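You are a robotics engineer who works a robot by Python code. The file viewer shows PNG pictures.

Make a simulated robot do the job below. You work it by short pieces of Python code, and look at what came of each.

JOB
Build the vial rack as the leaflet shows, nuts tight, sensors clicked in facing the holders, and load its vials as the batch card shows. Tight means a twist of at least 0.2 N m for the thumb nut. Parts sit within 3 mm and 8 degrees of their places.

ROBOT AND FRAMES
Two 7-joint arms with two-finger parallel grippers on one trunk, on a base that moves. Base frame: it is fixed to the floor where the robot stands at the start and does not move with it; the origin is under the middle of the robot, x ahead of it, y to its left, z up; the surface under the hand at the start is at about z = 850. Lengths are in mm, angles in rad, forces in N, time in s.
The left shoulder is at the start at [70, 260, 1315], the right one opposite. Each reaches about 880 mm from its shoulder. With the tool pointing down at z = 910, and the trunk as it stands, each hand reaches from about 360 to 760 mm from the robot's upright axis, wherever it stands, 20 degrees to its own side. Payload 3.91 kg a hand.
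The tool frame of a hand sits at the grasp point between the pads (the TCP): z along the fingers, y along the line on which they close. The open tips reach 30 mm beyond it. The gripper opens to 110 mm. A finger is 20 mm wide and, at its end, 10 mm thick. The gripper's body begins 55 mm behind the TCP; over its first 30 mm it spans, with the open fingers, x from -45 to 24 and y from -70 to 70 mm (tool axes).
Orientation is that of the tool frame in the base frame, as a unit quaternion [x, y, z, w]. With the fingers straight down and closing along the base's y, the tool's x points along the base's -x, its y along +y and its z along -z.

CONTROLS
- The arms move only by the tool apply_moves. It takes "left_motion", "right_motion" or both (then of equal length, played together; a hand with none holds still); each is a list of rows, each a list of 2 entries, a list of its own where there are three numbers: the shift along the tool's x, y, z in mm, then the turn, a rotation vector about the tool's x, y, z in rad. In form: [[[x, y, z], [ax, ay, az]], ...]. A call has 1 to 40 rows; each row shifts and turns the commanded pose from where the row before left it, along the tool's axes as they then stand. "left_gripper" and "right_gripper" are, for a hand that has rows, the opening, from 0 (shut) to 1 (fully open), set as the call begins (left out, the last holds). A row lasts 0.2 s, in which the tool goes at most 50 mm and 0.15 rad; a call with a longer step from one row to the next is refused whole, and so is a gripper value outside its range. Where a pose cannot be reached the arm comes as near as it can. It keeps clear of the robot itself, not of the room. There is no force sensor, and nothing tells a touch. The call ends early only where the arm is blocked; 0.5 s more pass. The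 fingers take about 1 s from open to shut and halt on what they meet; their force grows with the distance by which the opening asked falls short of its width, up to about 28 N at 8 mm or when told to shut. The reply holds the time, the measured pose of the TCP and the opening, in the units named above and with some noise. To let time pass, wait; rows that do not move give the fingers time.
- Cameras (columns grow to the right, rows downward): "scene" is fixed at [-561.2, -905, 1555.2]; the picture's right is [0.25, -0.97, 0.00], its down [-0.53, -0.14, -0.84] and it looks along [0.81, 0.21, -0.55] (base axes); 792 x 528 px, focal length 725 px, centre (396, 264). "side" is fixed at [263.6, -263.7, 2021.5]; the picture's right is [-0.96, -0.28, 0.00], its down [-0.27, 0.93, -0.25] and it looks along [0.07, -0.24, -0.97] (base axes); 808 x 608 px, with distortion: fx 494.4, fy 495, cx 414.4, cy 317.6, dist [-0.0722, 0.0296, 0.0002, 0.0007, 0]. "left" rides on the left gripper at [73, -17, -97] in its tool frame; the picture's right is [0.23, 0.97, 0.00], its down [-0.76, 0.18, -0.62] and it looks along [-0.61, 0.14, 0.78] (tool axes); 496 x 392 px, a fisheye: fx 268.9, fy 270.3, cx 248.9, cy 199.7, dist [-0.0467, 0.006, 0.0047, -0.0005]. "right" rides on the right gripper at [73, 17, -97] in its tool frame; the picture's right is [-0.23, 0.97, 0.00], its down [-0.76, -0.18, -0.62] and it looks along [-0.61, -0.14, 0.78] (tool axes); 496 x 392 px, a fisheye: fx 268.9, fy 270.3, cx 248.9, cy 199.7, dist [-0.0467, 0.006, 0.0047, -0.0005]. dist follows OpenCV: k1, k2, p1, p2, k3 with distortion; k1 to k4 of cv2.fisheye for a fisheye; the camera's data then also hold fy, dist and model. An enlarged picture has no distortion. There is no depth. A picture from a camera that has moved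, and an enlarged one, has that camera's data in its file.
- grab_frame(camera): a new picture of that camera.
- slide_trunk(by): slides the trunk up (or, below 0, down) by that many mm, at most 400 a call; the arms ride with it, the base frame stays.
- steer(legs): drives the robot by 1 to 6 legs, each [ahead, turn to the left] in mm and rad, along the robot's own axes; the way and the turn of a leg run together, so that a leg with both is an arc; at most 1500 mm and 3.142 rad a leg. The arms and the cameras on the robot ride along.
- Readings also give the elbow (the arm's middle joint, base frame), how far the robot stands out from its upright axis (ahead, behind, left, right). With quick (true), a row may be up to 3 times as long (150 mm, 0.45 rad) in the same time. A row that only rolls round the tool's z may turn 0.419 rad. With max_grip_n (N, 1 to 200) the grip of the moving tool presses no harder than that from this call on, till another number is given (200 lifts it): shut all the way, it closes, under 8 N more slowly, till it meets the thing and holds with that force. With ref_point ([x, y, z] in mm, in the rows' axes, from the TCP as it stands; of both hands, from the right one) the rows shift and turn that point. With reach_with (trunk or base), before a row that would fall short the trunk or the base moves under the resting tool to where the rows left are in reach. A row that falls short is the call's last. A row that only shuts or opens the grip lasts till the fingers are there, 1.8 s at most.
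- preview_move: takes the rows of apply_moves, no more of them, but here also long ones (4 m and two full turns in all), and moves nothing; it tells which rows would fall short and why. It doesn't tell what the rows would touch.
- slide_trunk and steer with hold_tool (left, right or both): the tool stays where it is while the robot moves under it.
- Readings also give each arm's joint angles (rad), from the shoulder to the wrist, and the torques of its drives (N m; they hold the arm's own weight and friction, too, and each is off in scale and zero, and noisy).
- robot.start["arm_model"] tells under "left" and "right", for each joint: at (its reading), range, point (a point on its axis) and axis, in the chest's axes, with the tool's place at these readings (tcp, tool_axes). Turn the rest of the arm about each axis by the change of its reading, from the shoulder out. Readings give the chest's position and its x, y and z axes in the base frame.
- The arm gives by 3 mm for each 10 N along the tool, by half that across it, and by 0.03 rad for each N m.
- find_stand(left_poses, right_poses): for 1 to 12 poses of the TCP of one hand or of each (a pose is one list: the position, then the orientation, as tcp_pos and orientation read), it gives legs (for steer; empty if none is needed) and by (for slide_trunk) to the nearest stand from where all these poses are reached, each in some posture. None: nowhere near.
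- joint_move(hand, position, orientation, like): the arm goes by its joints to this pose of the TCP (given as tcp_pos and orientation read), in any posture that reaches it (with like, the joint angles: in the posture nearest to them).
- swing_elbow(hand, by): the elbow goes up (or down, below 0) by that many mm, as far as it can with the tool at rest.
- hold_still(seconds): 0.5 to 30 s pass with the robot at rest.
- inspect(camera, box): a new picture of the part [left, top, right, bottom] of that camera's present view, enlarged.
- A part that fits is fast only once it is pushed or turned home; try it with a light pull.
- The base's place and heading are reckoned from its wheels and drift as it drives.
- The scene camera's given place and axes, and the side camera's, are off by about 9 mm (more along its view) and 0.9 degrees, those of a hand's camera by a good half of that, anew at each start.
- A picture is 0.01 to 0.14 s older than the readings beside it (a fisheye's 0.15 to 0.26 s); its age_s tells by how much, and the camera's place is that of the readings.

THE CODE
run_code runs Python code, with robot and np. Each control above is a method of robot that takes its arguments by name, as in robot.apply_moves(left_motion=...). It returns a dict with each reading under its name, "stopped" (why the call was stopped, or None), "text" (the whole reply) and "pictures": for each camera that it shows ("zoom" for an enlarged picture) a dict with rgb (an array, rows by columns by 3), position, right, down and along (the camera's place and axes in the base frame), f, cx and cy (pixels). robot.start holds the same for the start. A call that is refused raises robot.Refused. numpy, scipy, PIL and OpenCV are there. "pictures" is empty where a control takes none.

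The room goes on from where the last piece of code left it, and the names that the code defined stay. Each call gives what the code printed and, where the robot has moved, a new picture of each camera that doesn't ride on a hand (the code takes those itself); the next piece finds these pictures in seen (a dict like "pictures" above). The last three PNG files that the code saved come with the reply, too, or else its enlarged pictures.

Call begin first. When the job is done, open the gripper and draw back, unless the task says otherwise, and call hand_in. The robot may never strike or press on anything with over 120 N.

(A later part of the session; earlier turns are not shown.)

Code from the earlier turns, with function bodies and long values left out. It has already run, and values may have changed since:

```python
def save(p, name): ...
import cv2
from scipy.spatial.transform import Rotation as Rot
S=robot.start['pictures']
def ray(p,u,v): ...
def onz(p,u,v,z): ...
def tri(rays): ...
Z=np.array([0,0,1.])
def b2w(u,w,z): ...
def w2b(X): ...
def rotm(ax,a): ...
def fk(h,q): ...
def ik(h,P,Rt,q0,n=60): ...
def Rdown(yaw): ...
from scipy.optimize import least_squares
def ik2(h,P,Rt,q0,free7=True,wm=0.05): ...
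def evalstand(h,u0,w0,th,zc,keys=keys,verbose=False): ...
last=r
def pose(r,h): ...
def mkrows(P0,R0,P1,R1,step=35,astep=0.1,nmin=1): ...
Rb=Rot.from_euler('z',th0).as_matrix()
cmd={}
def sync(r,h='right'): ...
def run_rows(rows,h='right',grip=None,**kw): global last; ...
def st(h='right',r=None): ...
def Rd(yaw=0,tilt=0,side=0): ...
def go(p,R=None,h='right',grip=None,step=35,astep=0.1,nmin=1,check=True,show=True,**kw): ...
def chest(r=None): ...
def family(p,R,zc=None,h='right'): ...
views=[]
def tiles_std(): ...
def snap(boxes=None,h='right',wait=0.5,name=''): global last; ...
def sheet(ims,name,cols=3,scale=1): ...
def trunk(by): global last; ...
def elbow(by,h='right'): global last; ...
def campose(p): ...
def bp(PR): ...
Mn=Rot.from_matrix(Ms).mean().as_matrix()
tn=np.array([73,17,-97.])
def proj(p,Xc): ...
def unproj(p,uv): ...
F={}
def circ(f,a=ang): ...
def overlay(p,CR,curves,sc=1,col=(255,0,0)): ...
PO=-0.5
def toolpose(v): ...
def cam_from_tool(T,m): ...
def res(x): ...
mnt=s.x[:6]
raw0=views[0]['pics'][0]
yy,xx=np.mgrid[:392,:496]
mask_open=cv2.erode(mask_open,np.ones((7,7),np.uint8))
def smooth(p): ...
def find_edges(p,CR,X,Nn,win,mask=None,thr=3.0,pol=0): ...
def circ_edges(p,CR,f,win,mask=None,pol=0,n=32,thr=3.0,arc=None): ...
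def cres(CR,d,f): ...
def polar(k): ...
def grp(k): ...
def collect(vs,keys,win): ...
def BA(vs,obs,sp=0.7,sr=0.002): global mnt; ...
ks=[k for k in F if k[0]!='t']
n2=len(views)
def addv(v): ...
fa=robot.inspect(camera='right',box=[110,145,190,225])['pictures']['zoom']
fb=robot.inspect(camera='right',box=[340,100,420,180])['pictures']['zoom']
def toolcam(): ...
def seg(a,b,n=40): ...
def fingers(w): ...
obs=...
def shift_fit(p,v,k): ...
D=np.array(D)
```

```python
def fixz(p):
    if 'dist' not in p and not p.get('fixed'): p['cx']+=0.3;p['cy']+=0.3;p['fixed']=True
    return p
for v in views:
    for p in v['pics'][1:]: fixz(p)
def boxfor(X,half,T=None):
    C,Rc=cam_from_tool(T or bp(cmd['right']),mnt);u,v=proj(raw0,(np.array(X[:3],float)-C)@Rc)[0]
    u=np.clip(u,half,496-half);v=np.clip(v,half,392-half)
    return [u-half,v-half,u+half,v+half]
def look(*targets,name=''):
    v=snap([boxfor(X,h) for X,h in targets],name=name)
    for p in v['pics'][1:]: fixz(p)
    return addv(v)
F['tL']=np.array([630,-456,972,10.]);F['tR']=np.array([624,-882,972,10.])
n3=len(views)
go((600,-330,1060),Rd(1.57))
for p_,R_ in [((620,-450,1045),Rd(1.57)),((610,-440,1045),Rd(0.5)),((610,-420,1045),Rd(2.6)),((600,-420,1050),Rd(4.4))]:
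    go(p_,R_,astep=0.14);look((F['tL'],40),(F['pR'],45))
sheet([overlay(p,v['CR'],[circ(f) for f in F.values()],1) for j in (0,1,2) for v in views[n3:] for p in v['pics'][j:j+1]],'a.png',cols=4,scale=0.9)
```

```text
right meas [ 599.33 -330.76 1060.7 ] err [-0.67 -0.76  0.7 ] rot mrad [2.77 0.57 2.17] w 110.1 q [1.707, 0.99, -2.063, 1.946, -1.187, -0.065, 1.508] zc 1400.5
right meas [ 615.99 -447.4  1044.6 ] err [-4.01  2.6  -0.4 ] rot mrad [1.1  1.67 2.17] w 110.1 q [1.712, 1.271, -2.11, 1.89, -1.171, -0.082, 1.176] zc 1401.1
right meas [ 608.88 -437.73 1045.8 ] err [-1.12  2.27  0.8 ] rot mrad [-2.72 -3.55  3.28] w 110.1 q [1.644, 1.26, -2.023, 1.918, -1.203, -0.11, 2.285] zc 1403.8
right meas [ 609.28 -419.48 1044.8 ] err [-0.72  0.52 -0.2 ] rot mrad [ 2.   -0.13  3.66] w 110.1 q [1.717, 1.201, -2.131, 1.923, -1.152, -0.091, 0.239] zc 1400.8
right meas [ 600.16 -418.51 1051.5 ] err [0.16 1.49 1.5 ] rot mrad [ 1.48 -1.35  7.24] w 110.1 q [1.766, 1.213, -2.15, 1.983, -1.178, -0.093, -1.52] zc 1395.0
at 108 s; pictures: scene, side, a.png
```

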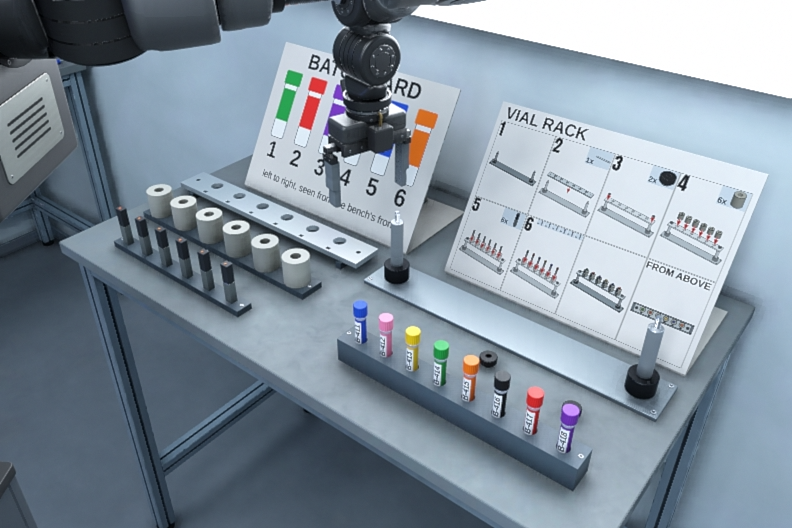

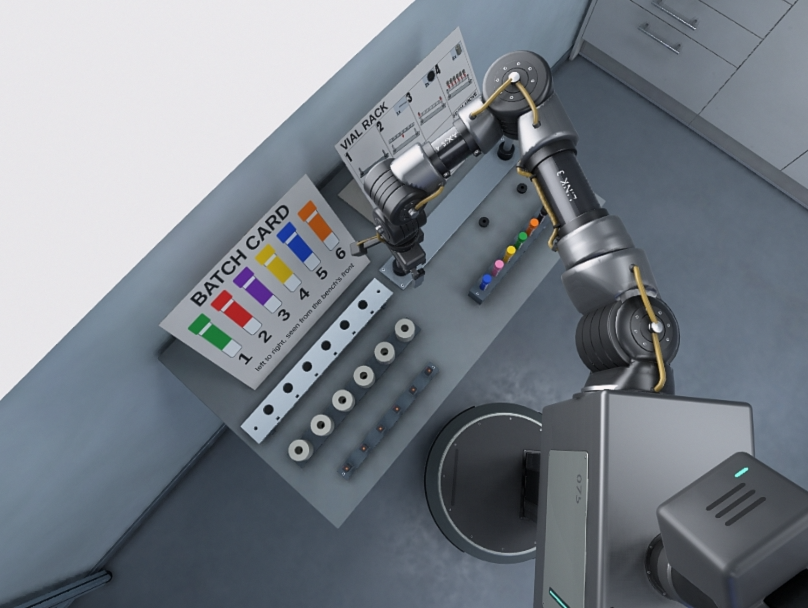

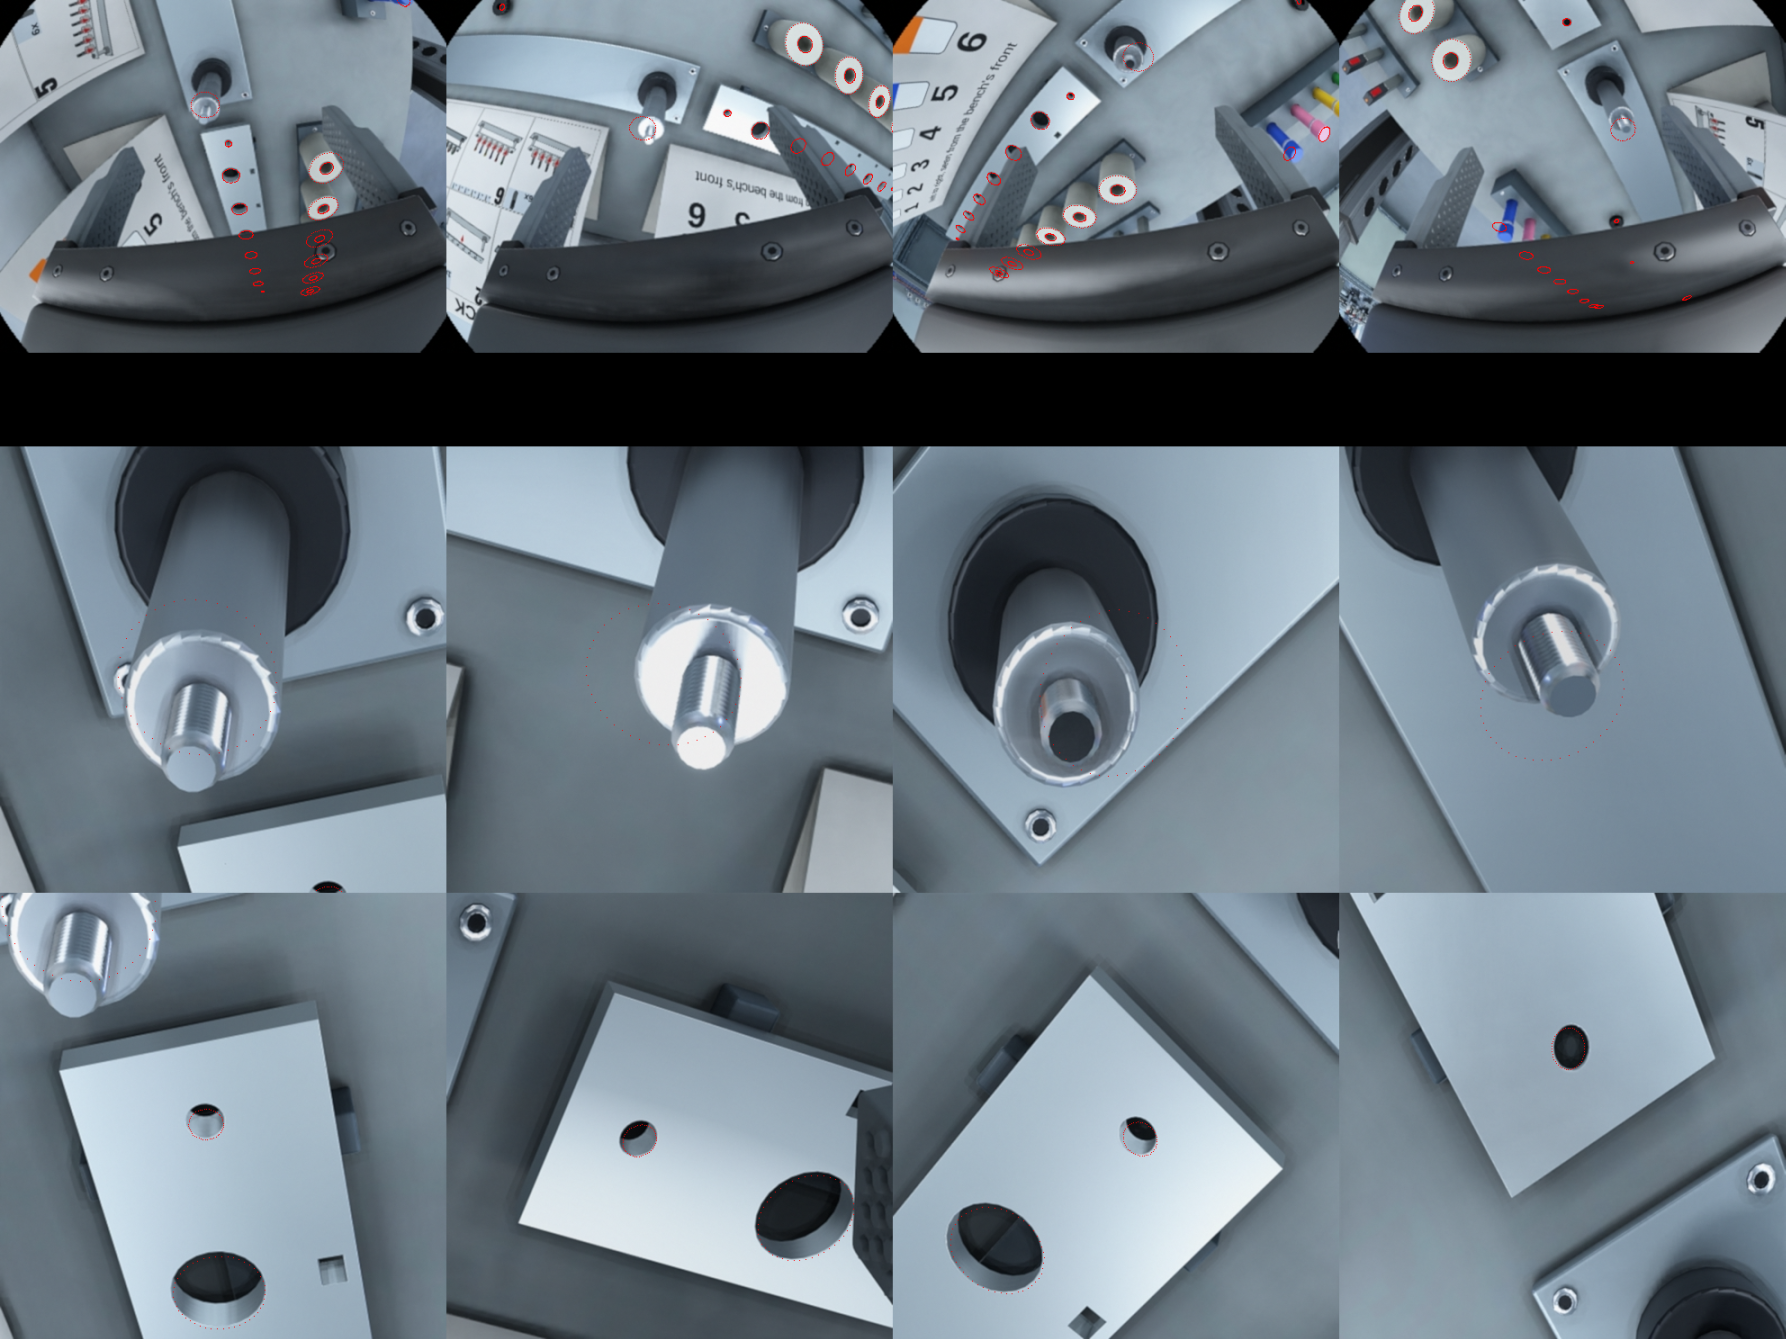

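```python
def wray(v,j,px,CR=None):
    CR=CR or v['CR'];return CR[0],CR[1]@unproj(v['pics'][j],np.array(px,float)-PO)[0]
def tile(px,col,row,sc=0.9,H=496,Wd=496): return (px[0]/sc-col*Wd,px[1]/sc-row*H)
X,e=tri([wray(views[n3+i],1,tile(px,i,1)) for i,px in enumerate([(191,768),(702,748),(1072,737),(1571,695)])]);print(X,e);F['sL']=np.r_[X,3.0]
X,e=tri([wray(views[n3+i],1,tile(px,i,1)) for i,px in enumerate([(203,705),(713,677),(1067,704),(1547,633)])]);print(X,e);F['tL']=np.r_[X,10]
F['tR']=F['tL']+[-6.4,-428.4,0,0];F['sR']=F['sL']+[-6.4,-428.4,0,0]
F['v1'][:3]=(441.4,-531.5,953.5);F['v6'][:3]=(437.9,-760.7,953.5);F['v8'][:3]=(436.6,-852.6,953.5);F['n1'][:3]=(547.5,-682,866.8)
n4=len(views)
go((580,-560,1060),Rd(3.0),astep=0.14);look((F['n1'],45),(F['v2'],60))
go((560,-660,1040),Rd(1.57),astep=0.14);look((F['n1'],45),(F['sL'],40))
go((520,-740,1030),Rd(0.3),astep=0.14);look((F['n1'],45),(F['n2'],45),(F['sR'],40))
trunk(-50)
go((560,-840,1045),Rd(0.0),astep=0.14);look((F['sR'],40),(F['n2'],45))
go((590,-850,1045),Rd(1.2),astep=0.14);look((F['sR'],40),(F['n2'],45))
sheet([overlay(p,v['CR'],[circ(f) for f in F.values()],1) for j in (0,1,2) for v in views[n4:] for p in v['pics'][j:j+1]],'a.png',cols=5,scale=0.7)
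```

```text
[ 632.17 -449.8   983.96] [0.4576466905016362, 0.38993441479779284, 0.1295012359521146, 0.598539267939754]
[ 632.36 -449.96  964.49] [0.8033210872181966, 0.4778674979584916, 0.287632641933144, 0.8796711457971648]
right meas [ 577.1  -557.95 1059.7 ] err [-2.9   2.05 -0.3 ] rot mrad [-1.45 -4.23  2.14] w 110.1 q [1.759, 1.609, -2.021, 1.97, -1.33, -0.11, -0.496] zc 1395.0
right meas [ 558.88 -659.36 1041.3 ] err [-1.12  0.64  1.3 ] rot mrad [ 3.34 -2.2   3.84] w 110.1 q [1.663, 1.812, -1.969, 1.813, -1.272, -0.093, 0.574] zc 1395.0
right meas [ 521.2  -738.89 1029.9 ] err [ 1.2   1.11 -0.1 ] rot mrad [ 2.57 -1.18  1.25] w 110.1 q [1.62, 1.97, -1.969, 1.707, -1.22, -0.065, 1.583] zc 1395.9
right meas [ 519.85 -740.56  980.5 ] err [-0.15 -0.56  0.5 ] rot mrad [ 3.26 -3.06 -0.75] w 110.1 q [1.63, 1.974, -1.965, 1.705, -1.234, -0.066, 1.58] zc 1346.2
right meas [ 562.17 -837.42 1047.5 ] err [2.17 2.58 2.5 ] rot mrad [ 8.24 -0.34  4.62] w 110.1 q [1.155, 1.899, -1.553, 1.283, -1.239, 0.236, 1.574] zc 1340.2
right meas [ 593.24 -849.61 1045.5 ] err [3.24 0.39 0.5 ] rot mrad [ 0.   -0.    2.07] w 110.1 q [0.822, 1.808, -1.375, 1.114, -1.143, 0.379, 0.36] zc 1340.3
at 124 s; pictures: scene, side, a.png
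```

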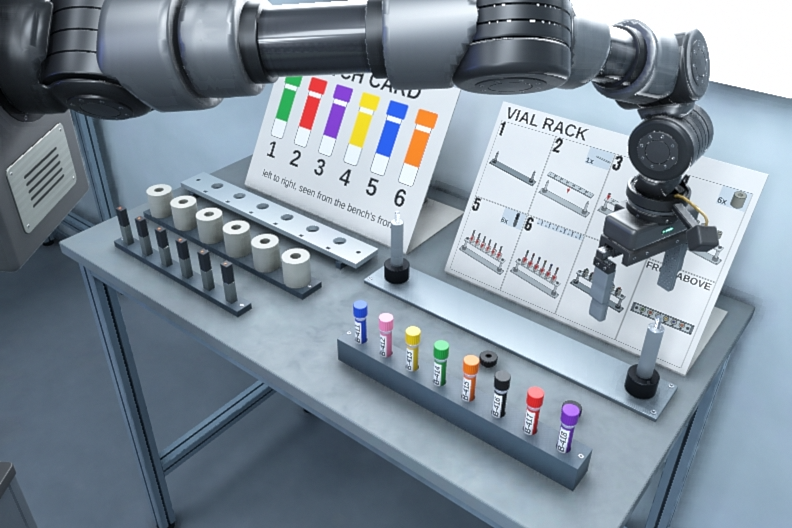

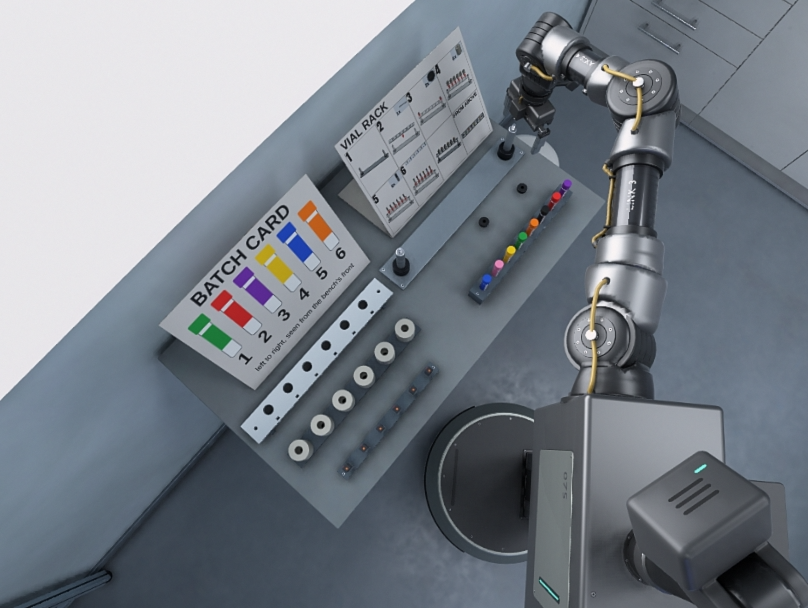

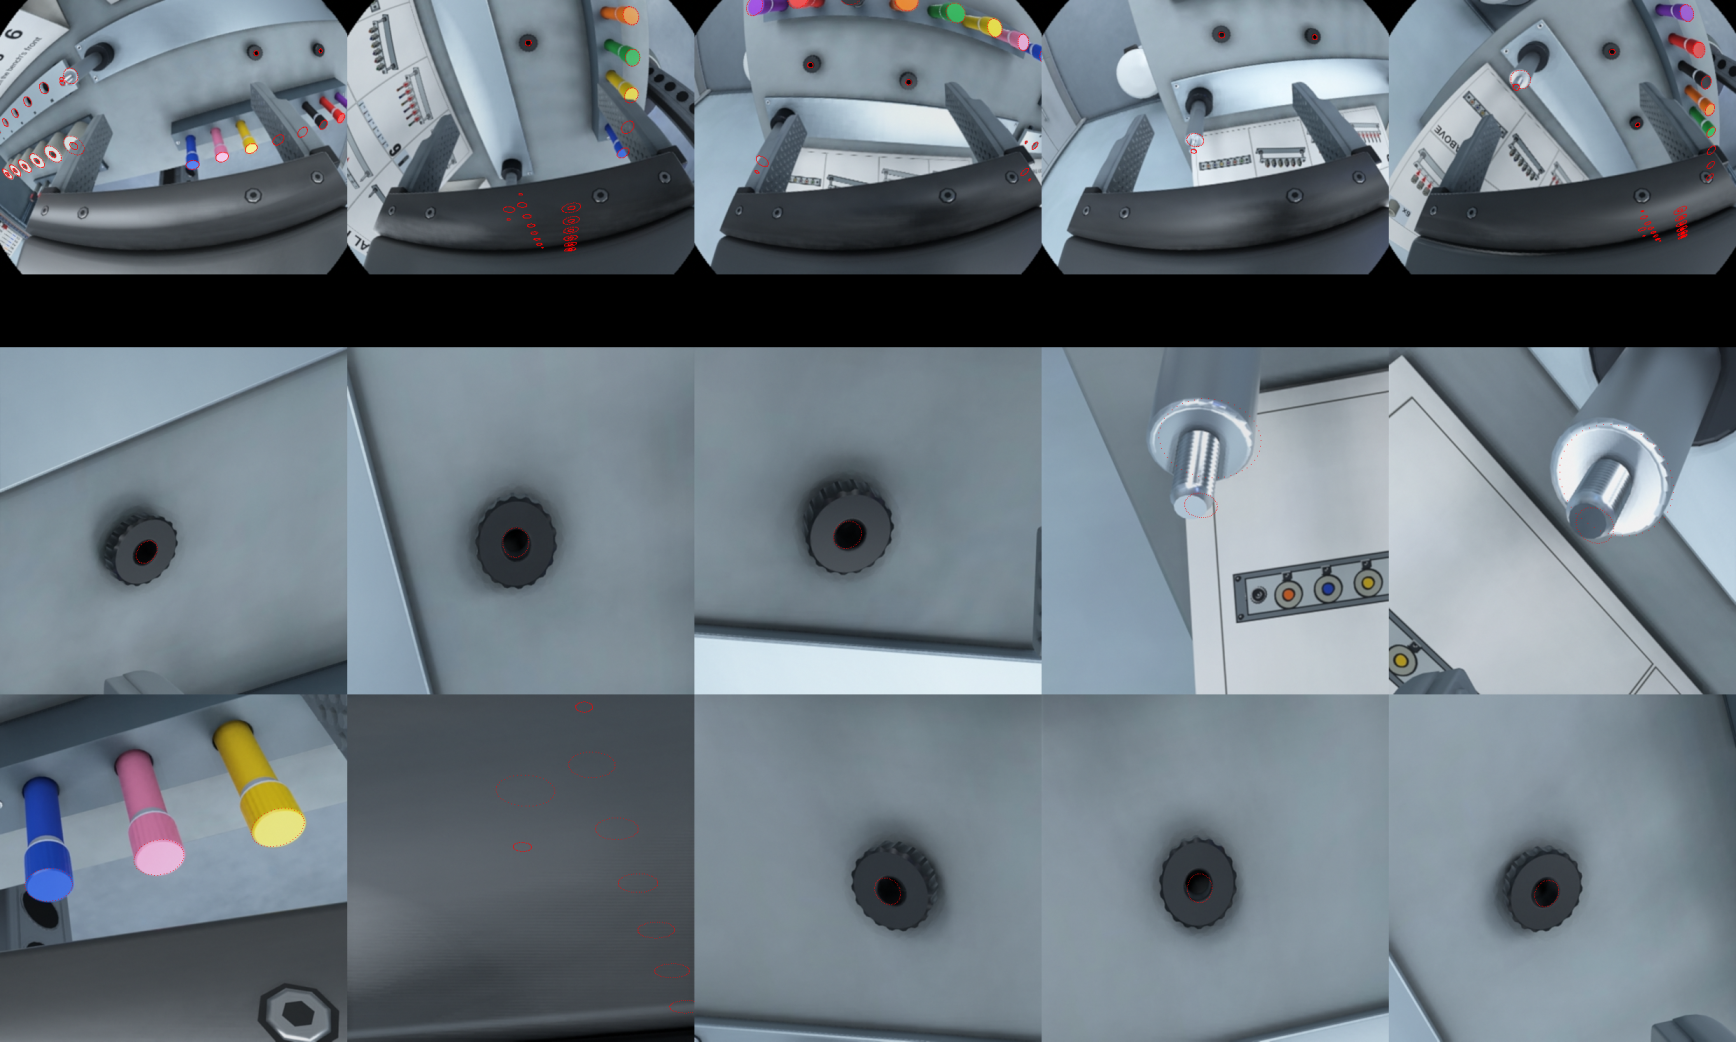

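```python
def polar(k): return 0 if k[0] in 'st' else (1 if k[0] in 'pn' or k.startswith('hb') else -1)
def collect(vs,keys,win,maxf=1e9,winmm=0):
    obs=[]
    for i,v in enumerate(vs):
        for k in keys:
            f=F[k];dv=f[:3]-v['CR'][0]
            if -dv[2]/np.linalg.norm(dv)<0.6: continue
            best=None
            for j,p in enumerate(v['pics']):
                if p['f']>maxf or p['f']<250: continue
                w_=max(win,int(round(winmm*p['f']/np.linalg.norm(dv))))
                idx,d,s,g=circ_edges(p,v['CR'],f,w_,v.get('mask',mask_open),polar(k))
                if len(idx)>=20 and (best is None or s.mean()>best[3].mean()): best=(i,k,d,s)
            if best and best[3].mean()*f[3]>(4 if k[0]!='s' else 12): obs.append(best)
    return obs
X,e=tri([wray(views[n4+i],1,tile(px,i,1,0.7)) for i,px in ((3,(1192,506)),(4,(1590,521)))]);print(X,e)
F['sR'][:2]=onp=(lambda o,d:(o+d*(F['sL'][2]-o[2])/d[2])[:2])(*wray(views[n4+4],1,tile((1590,521),4,1,0.7)));print(F['sR'])
ks=[k for k in F if k[0]!='t']
for win,mf,wm in ((3,600,0),(2,1e9,1.0),(2,1e9,0.6),(2,1e9,0.4)):
    obs=collect(views,ks,win,mf,wm)
    obs=[(i,k,d,np.minimum(s,4)) for i,k,d,s in obs]
    BA(views,obs)
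for k in ks: print(k,F[k],sum(o[1]==k for o in obs))
print(np.linalg.norm((F['sL']-F['sR'])[:2]),np.linalg.norm((F['pL']-F['pR'])[:2]))
for i,v in enumerate(views):
    if i<n3: continue
    Tt=(v['T'][0]+v['dx'][:3],Rot.from_rotvec(v['dx'][3:]).as_matrix()@v['T'][1]);Pc,Rc_=bp(v['cmd'])
    print(i,sum(o[0]==i for o in obs),v['dx'][:3],v['dx'][3:]*1e3,'vs cmd',Tt[0]-Pc,Rot.from_matrix(Tt[1]@Rc_.T).as_rotvec()*1e3)
def crop(p,CR,X,curves,half=70,sc=3):
    im=overlay(p,CR,curves,sc);u,v=proj(p,(np.array(X[:3])-CR[0])@CR[1])[0]*sc
    im=np.pad(im,((half*sc,half*sc),(half*sc,half*sc),(0,0)));u=int(np.clip(u,0,im.shape[1]-2*half*sc));v=int(np.clip(v,0,im.shape[0]-2*half*sc))
    return im[v:v+2*half*sc,u:u+2*half*sc]
sheet([crop(views[i]['pics'][1],views[i]['CR'],F[k],[circ(F[k])],50) for i,k in [(n3,'sL'),(n3+1,'sL'),(n3+2,'sL'),(n3+3,'sL'),(n4+3,'sR'),(n4+4,'sR')]],'a.png',cols=3)
```

```text
[ 625.32 -879.44  984.61] [0.25879408741669424, 0.2587940874166172]
[ 625.87 -879.18  983.96    3.  ]
obs 218 med px 0.158 mount [-8.27 -1.88  8.22] [9.6  0.37 5.57] sd [0.23 0.22 0.71] [0.67 0.67 0.97]
obs 231 med px 0.175 mount [-8.5  -1.91  8.3 ] [9.41 1.41 6.09] sd [0.22 0.21 0.7 ] [0.62 0.63 0.93]
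obs 237 med px 0.175 mount [-8.52 -1.91  8.32] [9.24 1.44 6.42] sd [0.22 0.2  0.7 ] [0.58 0.62 0.91]
obs 239 med px 0.176 mount [-8.51 -1.92  8.33] [9.24 1.46 6.37] sd [0.22 0.2  0.7 ] [0.58 0.62 0.9 ]
hb1 [524.33  31.46 909.89   8.77] 4
ho1 [524.42  31.4  909.65  22.89] 3
hb2 [523.24 -40.4  909.94   8.77] 9
ho2 [523.3  -40.43 909.61  22.89] 9
hb3 [ 522.13 -112.38  910.07    8.77] 15
ho3 [ 522.22 -112.35  909.62   22.89] 15
hb4 [ 520.97 -184.3   910.11    8.77] 14
ho4 [ 521.13 -184.26  909.7    22.89] 13
hb5 [ 519.88 -256.13  910.32    8.77] 15
ho5 [ 519.98 -256.11  909.92   22.89] 14
hb6 [ 518.71 -328.05  910.23    8.77] 10
ho6 [ 518.79 -328.01  909.96   22.89] 10
p1 [646.11  14.43 873.11  11.99] 5
p2 [645.01 -51.46 873.23  11.99] 10
p3 [ 643.99 -117.35  873.26   11.99] 13
p4 [ 642.96 -183.22  873.29   11.99] 14
p5 [ 641.9  -249.1   873.39   11.99] 14
p6 [ 640.84 -315.06  873.45   11.99] 13
pL [643.98  69.89 864.35   4.45] 1
pR [ 633.   -364.67  873.46    4.45] 5
v1 [ 438.92 -530.61  951.2     9.76] 2
v2 [ 440.76 -577.4   953.64    9.76] 3
v3 [ 440.06 -623.09  953.63    9.76] 6
v4 [ 439.23 -668.76  953.66    9.76] 3
v5 [ 438.6  -714.74  953.13    9.76] 3
v6 [ 437.9 -760.7  953.5    9. ] 0
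v7 [ 436.82 -805.58  955.72    9.76] 1
v8 [ 426.34 -853.02  930.9     9.76] 1
n1 [ 547.26 -681.38  866.73    4.79] 3
n2 [ 529.21 -822.73  863.36    4.79] 5
sL [ 631.7  -449.4   985.34    2.96] 4
sR [ 626.12 -879.58  984.74    2.96] 2
430.2225828196515 434.6996835763301
22 8 [0.22 0.35 0.4 ] [1.69 1.74 1.22] vs cmd [-3.6   2.37  0.25] [3.56 2.27 2.63]
23 8 [ 0.45 -0.04 -0.22] [2.77 0.34 1.44] vs cmd [-0.29  2.18  1.31] [-0.08 -2.33  6.81]
24 8 [-0.62  0.53 -0.25] [-2.06  1.44  1.77] vs cmd [-0.73  1.24 -0.82] [0.26 2.61 3.7 ]
25 5 [-0.9   0.27 -0.32] [ 0.02  0.15 -0.44] vs cmd [-0.86  2.19  0.76] [0.32 0.2  3.25]
26 6 [-0.13 -0.26  0.25] [ 0.9  -1.65 -1.89] vs cmd [-2.45  2.04 -0.07] [-0.85 -5.12  1.06]
27 1 [-0.12 -0.25  0.27] [-0.28  0.25  0.  ] vs cmd [-0.66  0.41  0.51] [ 3.82 -0.4   5.74]
28 4 [-0.14 -0.32 -0.01] [ 0.63  1.08 -0.42] vs cmd [ 1.61  0.83 -0.38] [ 3.84 -1.07 -0.35]
29 2 [0.77 0.32 0.15] [ 0.6  -0.79  0.02] vs cmd [2.66 3.54 2.38] [ 3.03 -5.    5.05]
30 2 [ 0.25 -0.19 -0.18] [-0.2  -0.59 -0.12] vs cmd [ 3.51 -0.23  0.63] [1.43 1.22 1.46]
at 124 s; pictures: a.png
```

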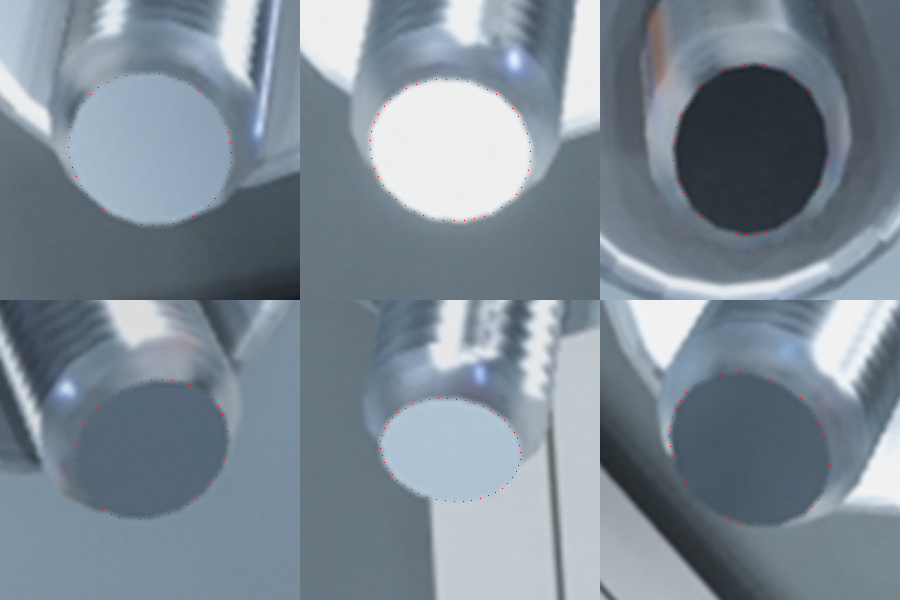

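```python
def hit(v,j,px,z,CR=None):
    o,d=wray(v,j,px,CR);return o+d*(z-o[2])/d[2]
pc=np.mean([F['p%d'%i][:3] for i in range(1,7)],0);pa=F['p1'][:3]-F['p6'][:3];pa[2]=0;pa/=np.linalg.norm(pa);pb=np.array([pa[1],-pa[0],0])
def toplate(X): return np.array([(X-pc)@pa,(X-pc)@pb,X[2]-pc[2]])
print(pc,pa,np.arctan2(pa[1],pa[0])-np.pi/2,toplate(F['pR'][:3]))
for i,pxs in [(0,[(60,1070),(318,1019),(318,1260),(343,1255),(347,1281),(321,1285)]),(1,[(614,994),(519,1222)]),(2,[(1091,975),(1283,1168)]),(3,[(1511,1197),(1715,1058)])]:
    for px in pxs: print(i,toplate(hit(views[n3+i],2,tile(px,i,2),873.4)))
# thickness from the end face
for px,top in [((62,1051),(60,1070)),((316,1001),(318,1019))]:
    T=hit(views[n3],2,tile(top,0,2),873.4);print('bottom',tri([wray(views[n3],2,tile(px,0,2)),(T,Z)]))
# fixed cameras: register to the map
fx={}
for cam,boxes in (('scene',[[140,165,380,300],[330,195,560,400],[480,300,700,470]]),('side',[[235,330,400,470],[340,230,500,360],[460,115,600,260]])):
    fx[cam]=[robot.inspect(camera=cam,box=b)['pictures']['zoom'] for b in boxes]
F['pL']=np.r_[pc+215*pa-7*pb,4.5]
FC={}
for cam,cl in (('scene',dict(sL=(398,213),sR=(658,317),v1=(360,304),v8=(571,408),n1=(488,356),hb1=(159,189),hb6=(296,254),pL=(199,179),pR=(362,253))),('side',dict(sL=(399.5,250),v1=(487,279),v8=(567,184),n1=(483.5,222),hb1=(298,450),hb6=(405,328),pL=(255.5,428),pR=(378.5,291),n2=(522,188)))):
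    F['v1'][:3]=(441.5,-531.5,953.6);F['v6'][:3]=(437.9,-760.7,953.6);F['v7'][:3]=(437.2,-806.6,953.6);F['v8'][:3]=(436.5,-852.5,953.6);F['v6'][3]=9.76
    C0,R0_=campose(S[cam])
    def cr(x): return C0+x[:3],Rot.from_rotvec(x[3:]).as_matrix()@R0_
    s=least_squares(lambda x:np.r_[np.concatenate([proj(S[cam],(F[k][:3]-cr(x)[0])@cr(x)[1])[0]-np.array(px)-0.5 for k,px in cl.items()]),x[:3]/20],np.zeros(6),x_scale=[1,1,1,1e-3,1e-3,1e-3]);x=s.x
    for win in (4,3,2):
        ob=[]
        for p in fx[cam]:
            for k in ks:
                if k in('v1','v6','v7','v8','n1','n2'): continue
                idx,d,s_,g=circ_edges(p,cr(x),F[k],win,None,polar(k))
                if len(idx)>20: ob.append((k,d,s_))
        s=least_squares(lambda x:np.r_[np.concatenate([cres(cr(x),d,F[k])*s_ for k,d,s_ in ob]),x[:3]/20],x,loss='soft_l1',f_scale=0.4,x_scale=[1,1,1,1e-3,1e-3,1e-3]);x=s.x
    FC[cam]=cr(x);print(cam,x[:3],x[3:]*1e3,len(ob),np.median(np.abs(s.fun)))
sheet([overlay(p,FC[c],[circ(f) for f in F.values()],1) for c in fx for p in fx[c][1:]],'a.png',cols=2)
```

```text
[ 643.47 -150.29  873.29] [0.02 1.   0.  ] -0.01598369286729784 [-214.51   -7.04    0.18]
0 [-234.35   22.57    0.11]
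0 [-234.32  -36.88    0.11]
0 [-168.56  -26.93    0.11]
0 [-168.79  -33.37    0.11]
0 [-160.33  -33.23    0.11]
0 [-160.45  -26.49    0.11]
1 [-234.36  -36.56    0.11]
1 [-234.16   22.54    0.11]
2 [-234.54   22.55    0.11]
2 [-234.6   -36.85    0.11]
3 [-234.28  -36.99    0.11]
3 [-234.45   22.87    0.11]
bottom (array([ 662.42, -385.04,  864.18]), [0.14301531140270357, 0.14301531140279786])
bottom (array([ 602.72, -384.  ,  864.32]), [0.12440359495855306, 0.1244035949584108])
scene [-9.7   0.61  8.67] [-14.2    6.83  -7.77] 30 0.23103754061364848
side [-2.97  1.29  4.09] [-3.19  6.46 -1.7 ] 28 0.3328453140994809
at 124 s; pictures: a.png
```

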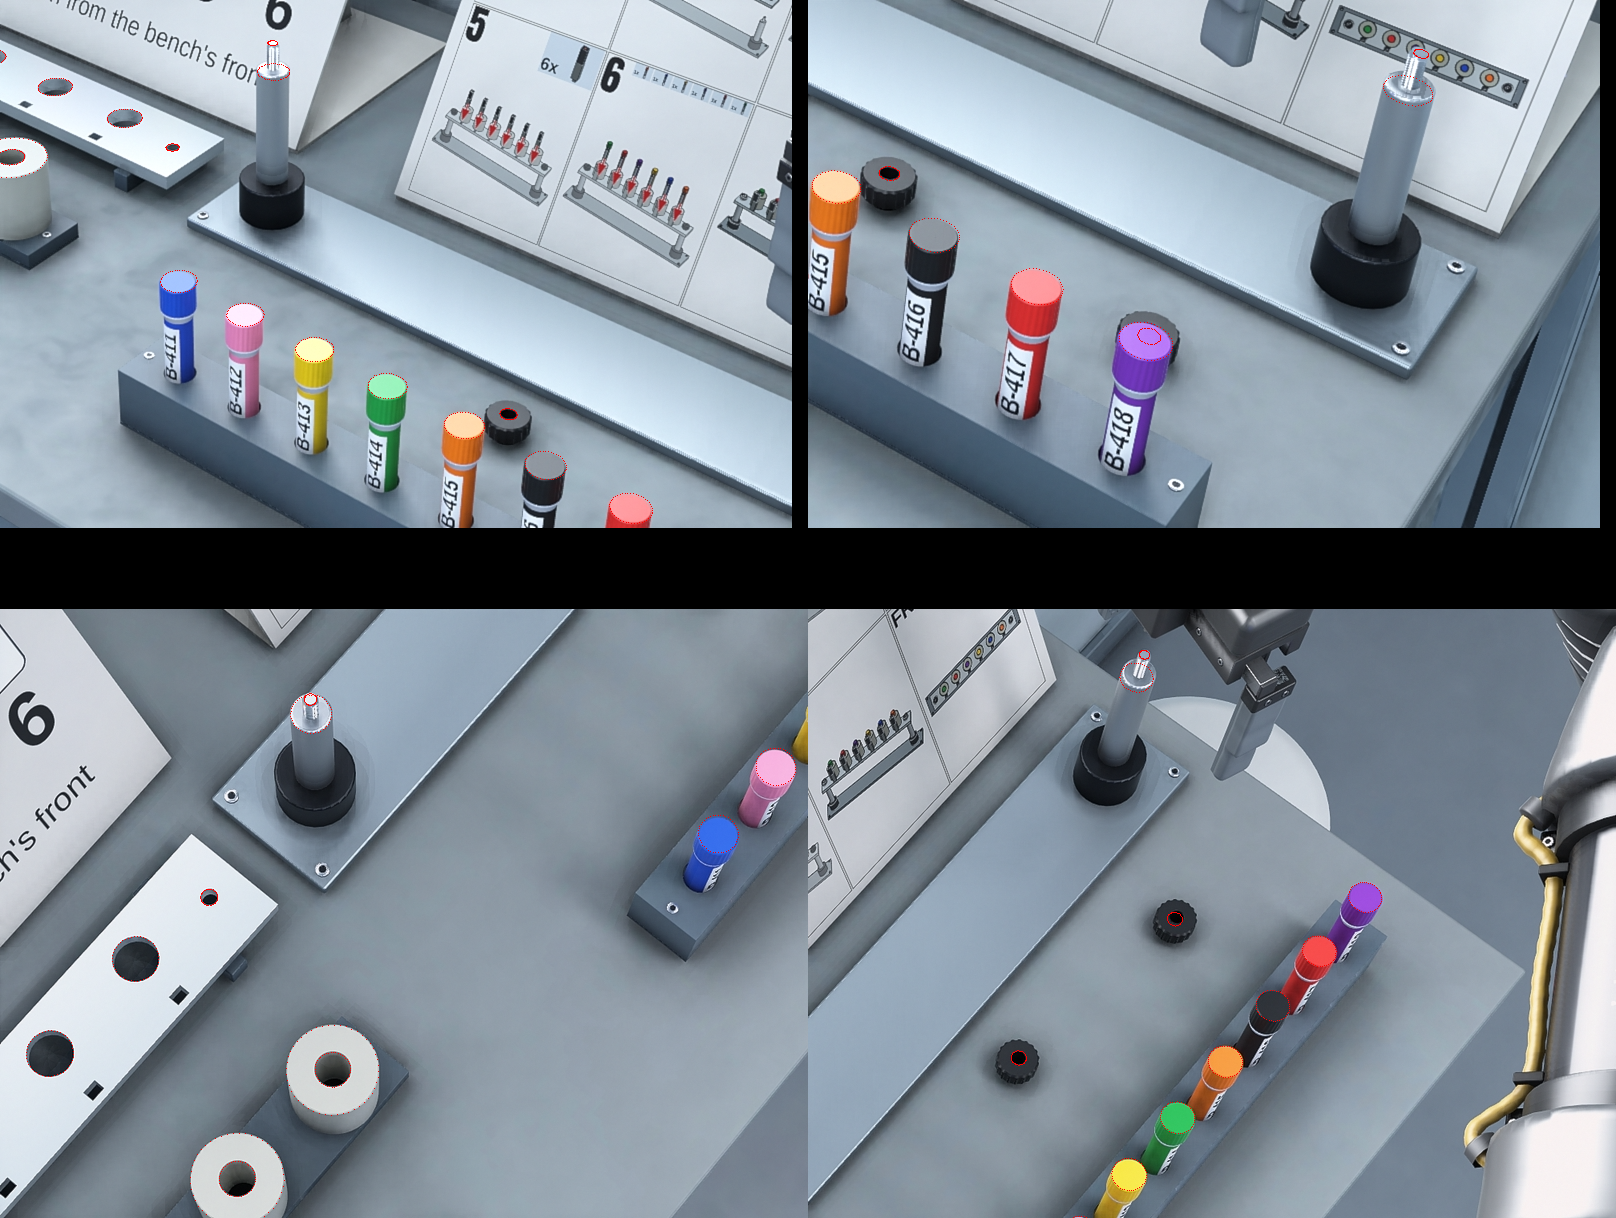

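```python
F['sR'][:3]=(624.9,-878.6,985.2);F['sL'][2]=985.2;F['tL'][:3]=F['sL'][:3]-[0,0,20];F['tR'][:3]=F['sR'][:3]-[0,0,20]
def fzoom(cam,X,zoom=6):
    H,Wd=S[cam]['rgb'].shape[:2];u,v=proj(S[cam],(np.array(X[:3],float)-FC[cam][0])@FC[cam][1])[0];hw,hh=Wd/zoom/2,H/zoom/2
    u=np.clip(u,hw,Wd-hw);v=np.clip(v,hh,H-hh)
    return robot.inspect(camera=cam,box=[int(round(x)) for x in (u-hw,v-hh,u+hw,v+hh)])['pictures']['zoom']
go((570,-700,1080),Rd(1.555));trunk(55)
go((570,-600,1085),Rd(1.555))
print(last['right_elbow'])
go((560,-400,1085),Rd(1.555))
PY=np.pi/2-0.016
pg=pc-7*pb
go((pg[0],pg[1],1000),Rd(PY),grip=0.76)
ref={(c,k):fzoom(c,F[k]) for c in ('scene','side') for k in ('sL','sR')}
sheet([crop(p,FC[c],F[k],[circ(F[k]),circ(F['t'+k[1]])],90,2) for (c,k),p in ref.items()],'a.png',cols=4)
```

```text
right meas [ 570.54 -700.29 1080.9 ] err [ 0.54 -0.29  0.9 ] rot mrad [-1.11 -1.66  2.74] w 110.1 q [0.841, 1.916, -1.171, 1.791, -1.23, 0.155, 0.55] zc 1343.0
right meas [ 571.   -699.33 1136.  ] err [1.   0.67 1.  ] rot mrad [ 4.99 -3.34  2.74] w 110.1 q [0.829, 1.922, -1.161, 1.791, -1.223, 0.166, 0.548] zc 1394.4
right meas [ 572.03 -598.47 1087.7 ] err [2.03 1.53 2.7 ] rot mrad [ 4.99 -3.34  2.74] w 110.1 q [0.81, 1.735, -1.126, 1.974, -1.241, -0.014, 0.86] zc 1394.4
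[73.1, -845.1, 1428.8]
right meas [ 561.31 -401.18 1088.9 ] err [ 1.31 -1.18  3.9 ] rot mrad [ 4.99 -3.34  2.74] w 110.1 q [1.522, 1.248, -1.682, 2.173, -1.445, -0.105, 1.517] zc 1397.7
right meas [ 635.82 -148.5  1001.9 ] err [-0.65  1.68  1.9 ] rot mrad [ 4.99 -3.34  2.95] w 84.1 q [1.492, 0.492, -1.915, 1.356, -1.182, 0.01, 1.477] zc 1393.0
at 133 s; pictures: scene, side, a.png
```

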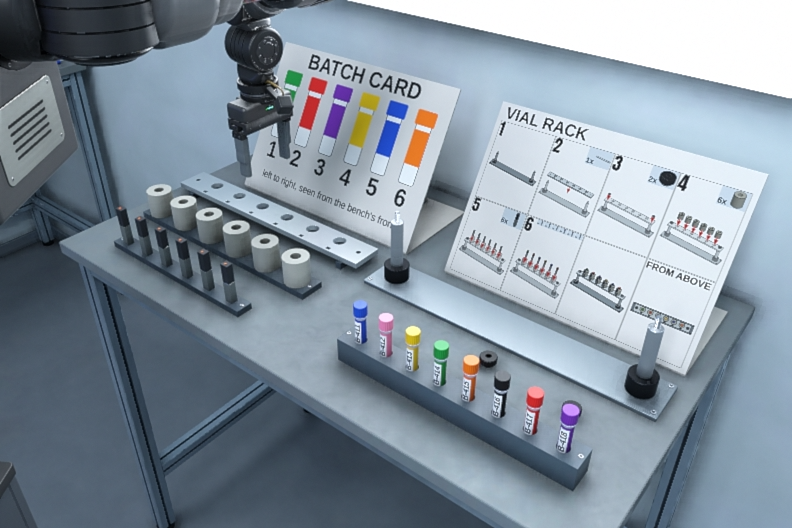

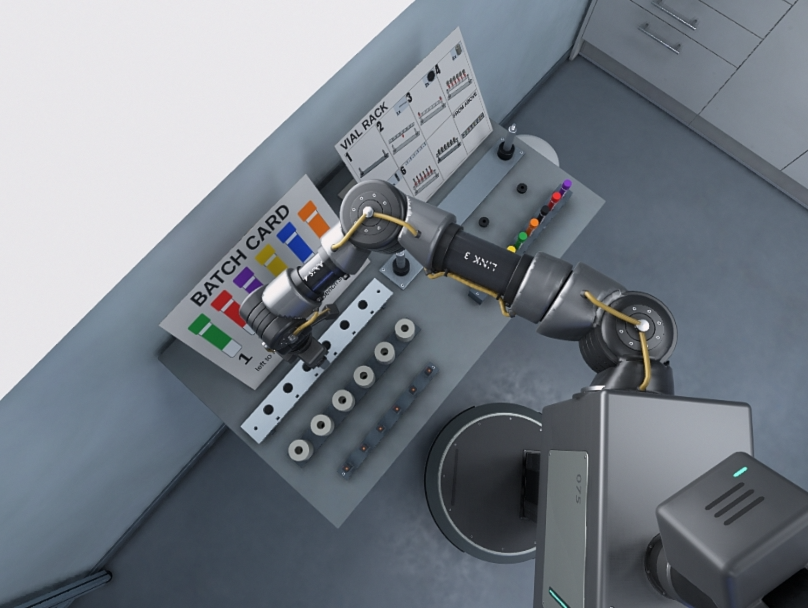

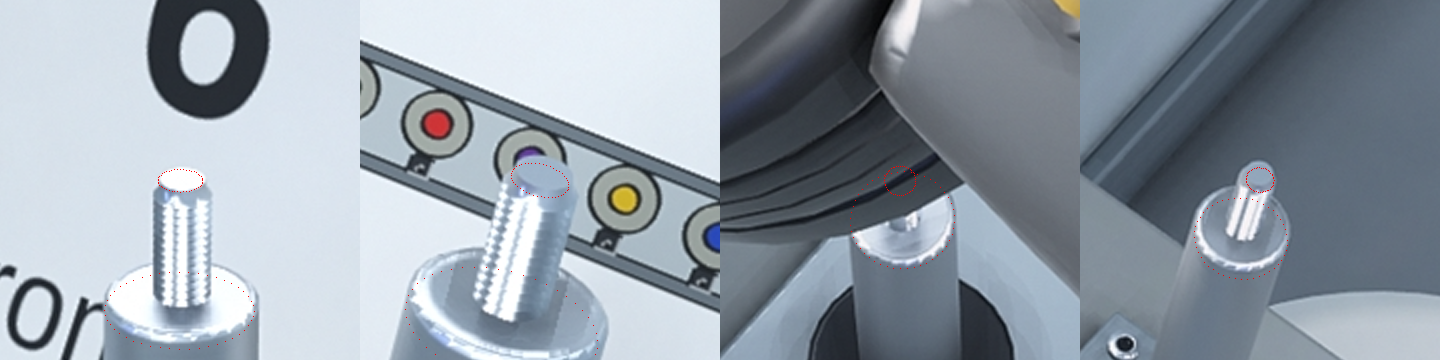

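```python
def mkmask(w,extra=()):
    m=np.ones((392,496),np.uint8);tc=toolcam()
    def hull(P):
        uv=proj(raw0,(np.array(P,float)-tc[0])@tc[1]);cv2.fillConvexPoly(m,cv2.convexHull(uv.astype(np.int32)),0)
    for sg in (1,-1):
        for z0,z1,th in ((30,5,10.5),(5,-20,17),(-20,-50,19)):
            hull([(x,sg*y,z) for x in (-10.5,10.5) for y in (w/2-0.5,w/2+th) for z in (z0,z1)])
    for P in extra: hull(P)
    cv2.fillPoly(m,[np.array([(30,300),(55,268),(128,274),(250,262),(350,250),(420,235),(475,220),(496,250),(496,392),(0,392)],np.int32)],0)
    m[np.hypot(xx-248.9,yy-199.7)>255]=0
    return cv2.erode(m,np.ones((5,5),np.uint8))
def m_circ(c,r,pol,n=32,arc=None):
    a=np.linspace(0,2*np.pi,n,endpoint=False) if arc is None else np.linspace(arc[0],arc[1],n)
    N=np.c_[np.cos(a),np.sin(a),0*a];return (np.array(c,float)+r*N,np.c_[N,np.cross(Z,N)],pol)
def m_line(a,b,N,pol,n=20):
    a=np.array(a,float);b=np.array(b,float);t=(b-a)/np.linalg.norm(b-a)
    return (np.linspace(a,b,n),np.tile(np.r_[N,t],(n,1)),pol)
def fitcam(pics,CR,model,mask=None,wins=(1.5,0.8,0.5),sp=5,sr=0.02,minwin=2,thr=3.0,dof=None,cap=5):
    """camera pose in the model's frame; the change is about the model's visible centre"""
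    C0,R0_=CR;x=np.zeros(6);dof=np.arange(6) if dof is None else np.array(dof)
    def cr(x):
        Q=Rot.from_rotvec(x[3:]).as_matrix();return piv+Q@(C0-piv)+x[:3],Q@R0_
    piv=None
    for wm in wins:
        XX=[];TT=[];DD=[];SS=[]
        cur=CR if piv is None else cr(x)
        for X,N,pol in model:
            used=np.zeros(len(X),bool)
            for p in sorted(pics,key=lambda p:-p['f']):
                dist=np.linalg.norm(X.mean(0)-cur[0]);w_=max(minwin,int(round(wm*p['f']/dist)))
                todo=np.where(~used)[0]
                if len(todo)==0: break
                idx,d,s,g=find_edges(p,cur,X[todo],N[todo],w_,mask,thr,pol);idx=todo[idx];used[idx]=True
                XX.append(X[idx]);TT.append(N[idx,3:]);DD.append(d);SS.append(np.full(len(idx),min(p['f'],cap*dist)))
        XX,TT,DD,SS=map(np.concatenate,(XX,TT,DD,SS))
        if piv is None: piv=XX.mean(0)
        def res(y):
            xx_=np.zeros(6);xx_[dof]=y;C,R=cr(xx_);n=np.cross(XX-C,TT);n/=np.linalg.norm(n,axis=1)[:,None]
            return np.r_[((DD@R.T)*n).sum(1)*SS,0.3*xx_[:3]/sp,0.3*xx_[3:]/sr]
        s=least_squares(res,x[dof],loss='cauchy',f_scale=0.4 if wm<1 else 1.0,x_scale=np.array([1,1,1,.01,.01,.01])[dof]);x[dof]=s.x
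    return cr(x),dict(n=len(XX),med=round(float(np.median(np.abs(s.fun[:-6]))),3),inl=round(float(np.mean(np.abs(s.fun[:-6])<0.6)),2))
def tool_from_cam(CR):
    tc=toolcam();R=CR[1]@tc[1].T;return CR[0]-R@tc[0],R
def inv(T): return -T[1].T@T[0],T[1].T
def mul(A,B): return A[0]+A[1]@B[0],A[1]@B[1]
def Rz(a): return Rot.from_euler('z',a).as_matrix()
# plate frame: origin on the top face midway between the end holes, x to the back, y to the left
HA=[165,99,33,-33,-99,-165]
plate_model=[m_circ((7,a,0),12,1) for a in HA]+[m_circ((0,a,0),4.5,1,20) for a in (215,-215)]+[m_line((30,a,0),(30,a+45,0),(1,0,0),-1,15) for a in range(-230,200,46)]+[m_line((-30,a,0),(-30,a+45,0),(-1,0,0),-1,15) for a in range(-230,200,46)]
Tplate=(pg.copy(),Rz(-0.016))
def show(v,CR,model,name='a.png',cols=3,sc=1):
    sheet([overlay(p,CR,[m[0] for m in model],sc) for p in v['pics']],name,cols=cols)
def yawtilt(R):  # tool orientation as deviation from straight down
    y=np.arctan2(-R[1,0],-R[0,0]);return y,Rot.from_matrix(R@Rdown(y).T).as_rotvec()[:2]*1e3
go((pg[0],pg[1],932),Rd(PY))
v=look((F['p4'],60),(F['p3'],60))
CR,info=fitcam(v['pics'],mul(inv(Tplate),v['CR']),plate_model,mkmask(v['w']),wins=(2.5,1,0.5))
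T=tool_from_cam(CR);print(info,'tool in plate',T[0],yawtilt(T[1]),'reading',mul(inv(Tplate),v['T'])[0],yawtilt(mul(inv(Tplate),v['T'])[1]))
show(v,CR,plate_model)
```

```text
right meas [ 637.85 -148.39  932.3 ] err [1.38 1.79 0.3 ] rot mrad [ 4.99 -3.34  2.95] w 84.1 q [1.367, 0.445, -1.937, 1.211, -1.079, -0.021, 1.393] zc 1392.9
{'n': 226, 'med': 0.123, 'inl': 0.79} tool in plate [ 0.83  1.8  60.55] (np.float64(1.573160986350067), array([3.97, 2.06])) reading [ 0.65  1.67 59.55] (np.float64(1.5736471679227246), array([ 4.38, -1.92]))
at 135 s; pictures: scene, side, a.png
```

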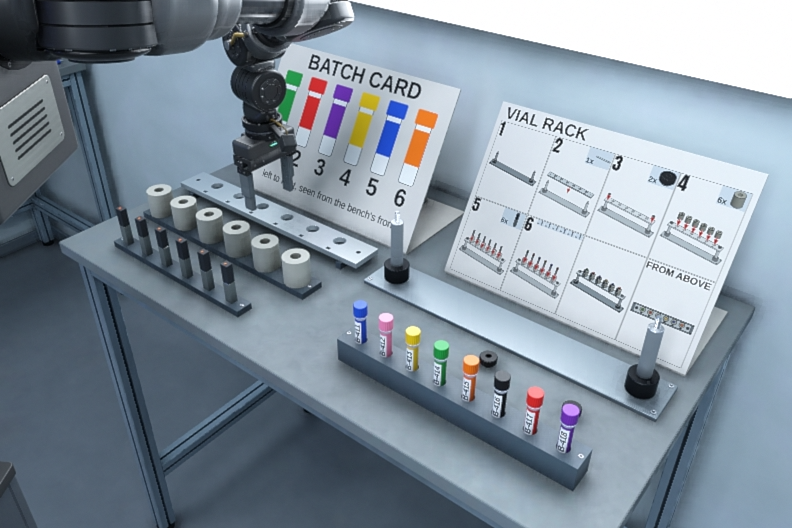

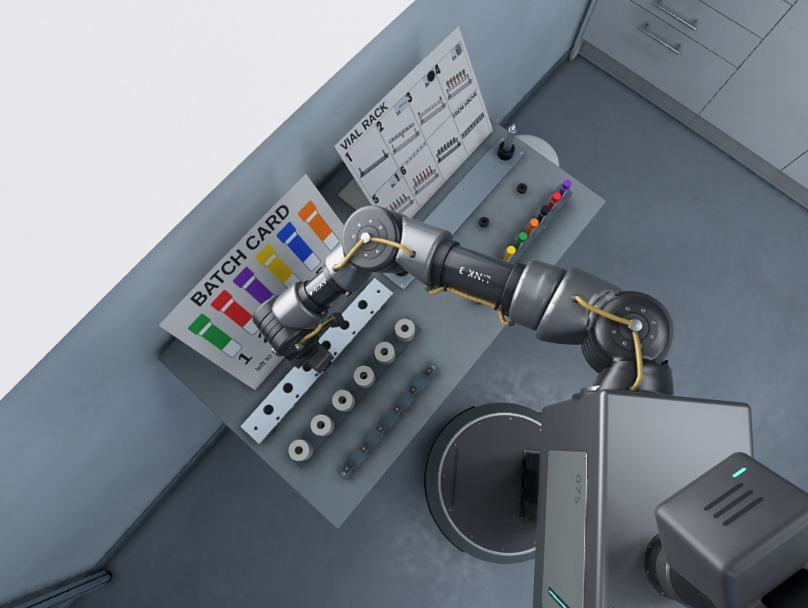

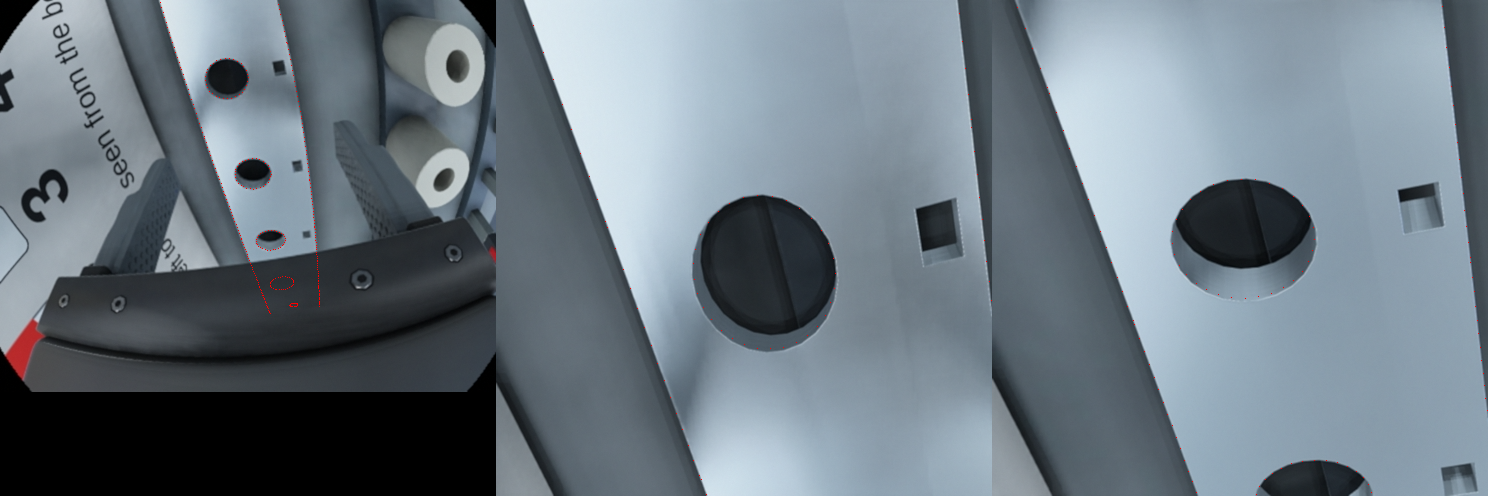

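```python
def setpose(T,h='right'):
    cmd[h]=(Rb@T[0],Rb@T[1])
def grip(g,h='right',n=1,**kw):
    r=run_rows([[[0,0,0],[0,0,0]]]*n,h,grip=g,**kw);return r
def tq(r=None,h='right'): return np.array((r or last)[h+'_joint torques'])
Tw=mul(Tplate,T);Tw=(Tw[0],Rot.from_matrix([Tw[1],v['T'][1]]).mean().as_matrix());setpose(Tw)
go((pg[0],pg[1],pg[2]+15),Rd(PY),step=15)
print(tq())
r=grip(0);st();print(tq())
v=look((F['p4'],70),(F['p3'],70))
CR,info=fitcam(v['pics'],mul(inv(Tplate),v['CR']),plate_model,mkmask(v['w']),wins=(2.5,1,0.5))
T=tool_from_cam(CR);print(info,'tool in plate',T[0],yawtilt(T[1]),'reading',mul(inv(Tplate),v['T'])[0],yawtilt(mul(inv(Tplate),v['T'])[1]))
show(v,CR,plate_model)
```

```text
right meas [ 635.46 -150.94  888.2 ] err [-1.01 -0.76 -0.09] rot mrad [2.77 0.55 2.95] w 84.1 q [1.276, 0.396, -1.972, 1.075, -0.991, -0.009, 1.332] zc 1398.0
[23.08  1.3   7.17 -1.28  0.15  0.34  0.07]
right meas [ 635.96 -150.84  888.2 ] err [-0.51 -0.66 -0.09] rot mrad [ 1.66 -1.11  0.18] w 59.8 q [1.276, 0.394, -1.97, 1.072, -0.991, -0.009, 1.33] zc 1398.0
[22.71  1.19  6.87 -0.75  0.06  0.17  0.07]
{'n': 132, 'med': 0.12, 'inl': 0.72} tool in plate [ 0.44 -1.07 14.69] (np.float64(1.5720858416992296), array([2.5 , 4.74])) reading [-0.08 -1.06 14.48] (np.float64(1.5713448101259622), array([ 1.66, -0.77]))
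at 138 s; pictures: scene, side, a.png
```

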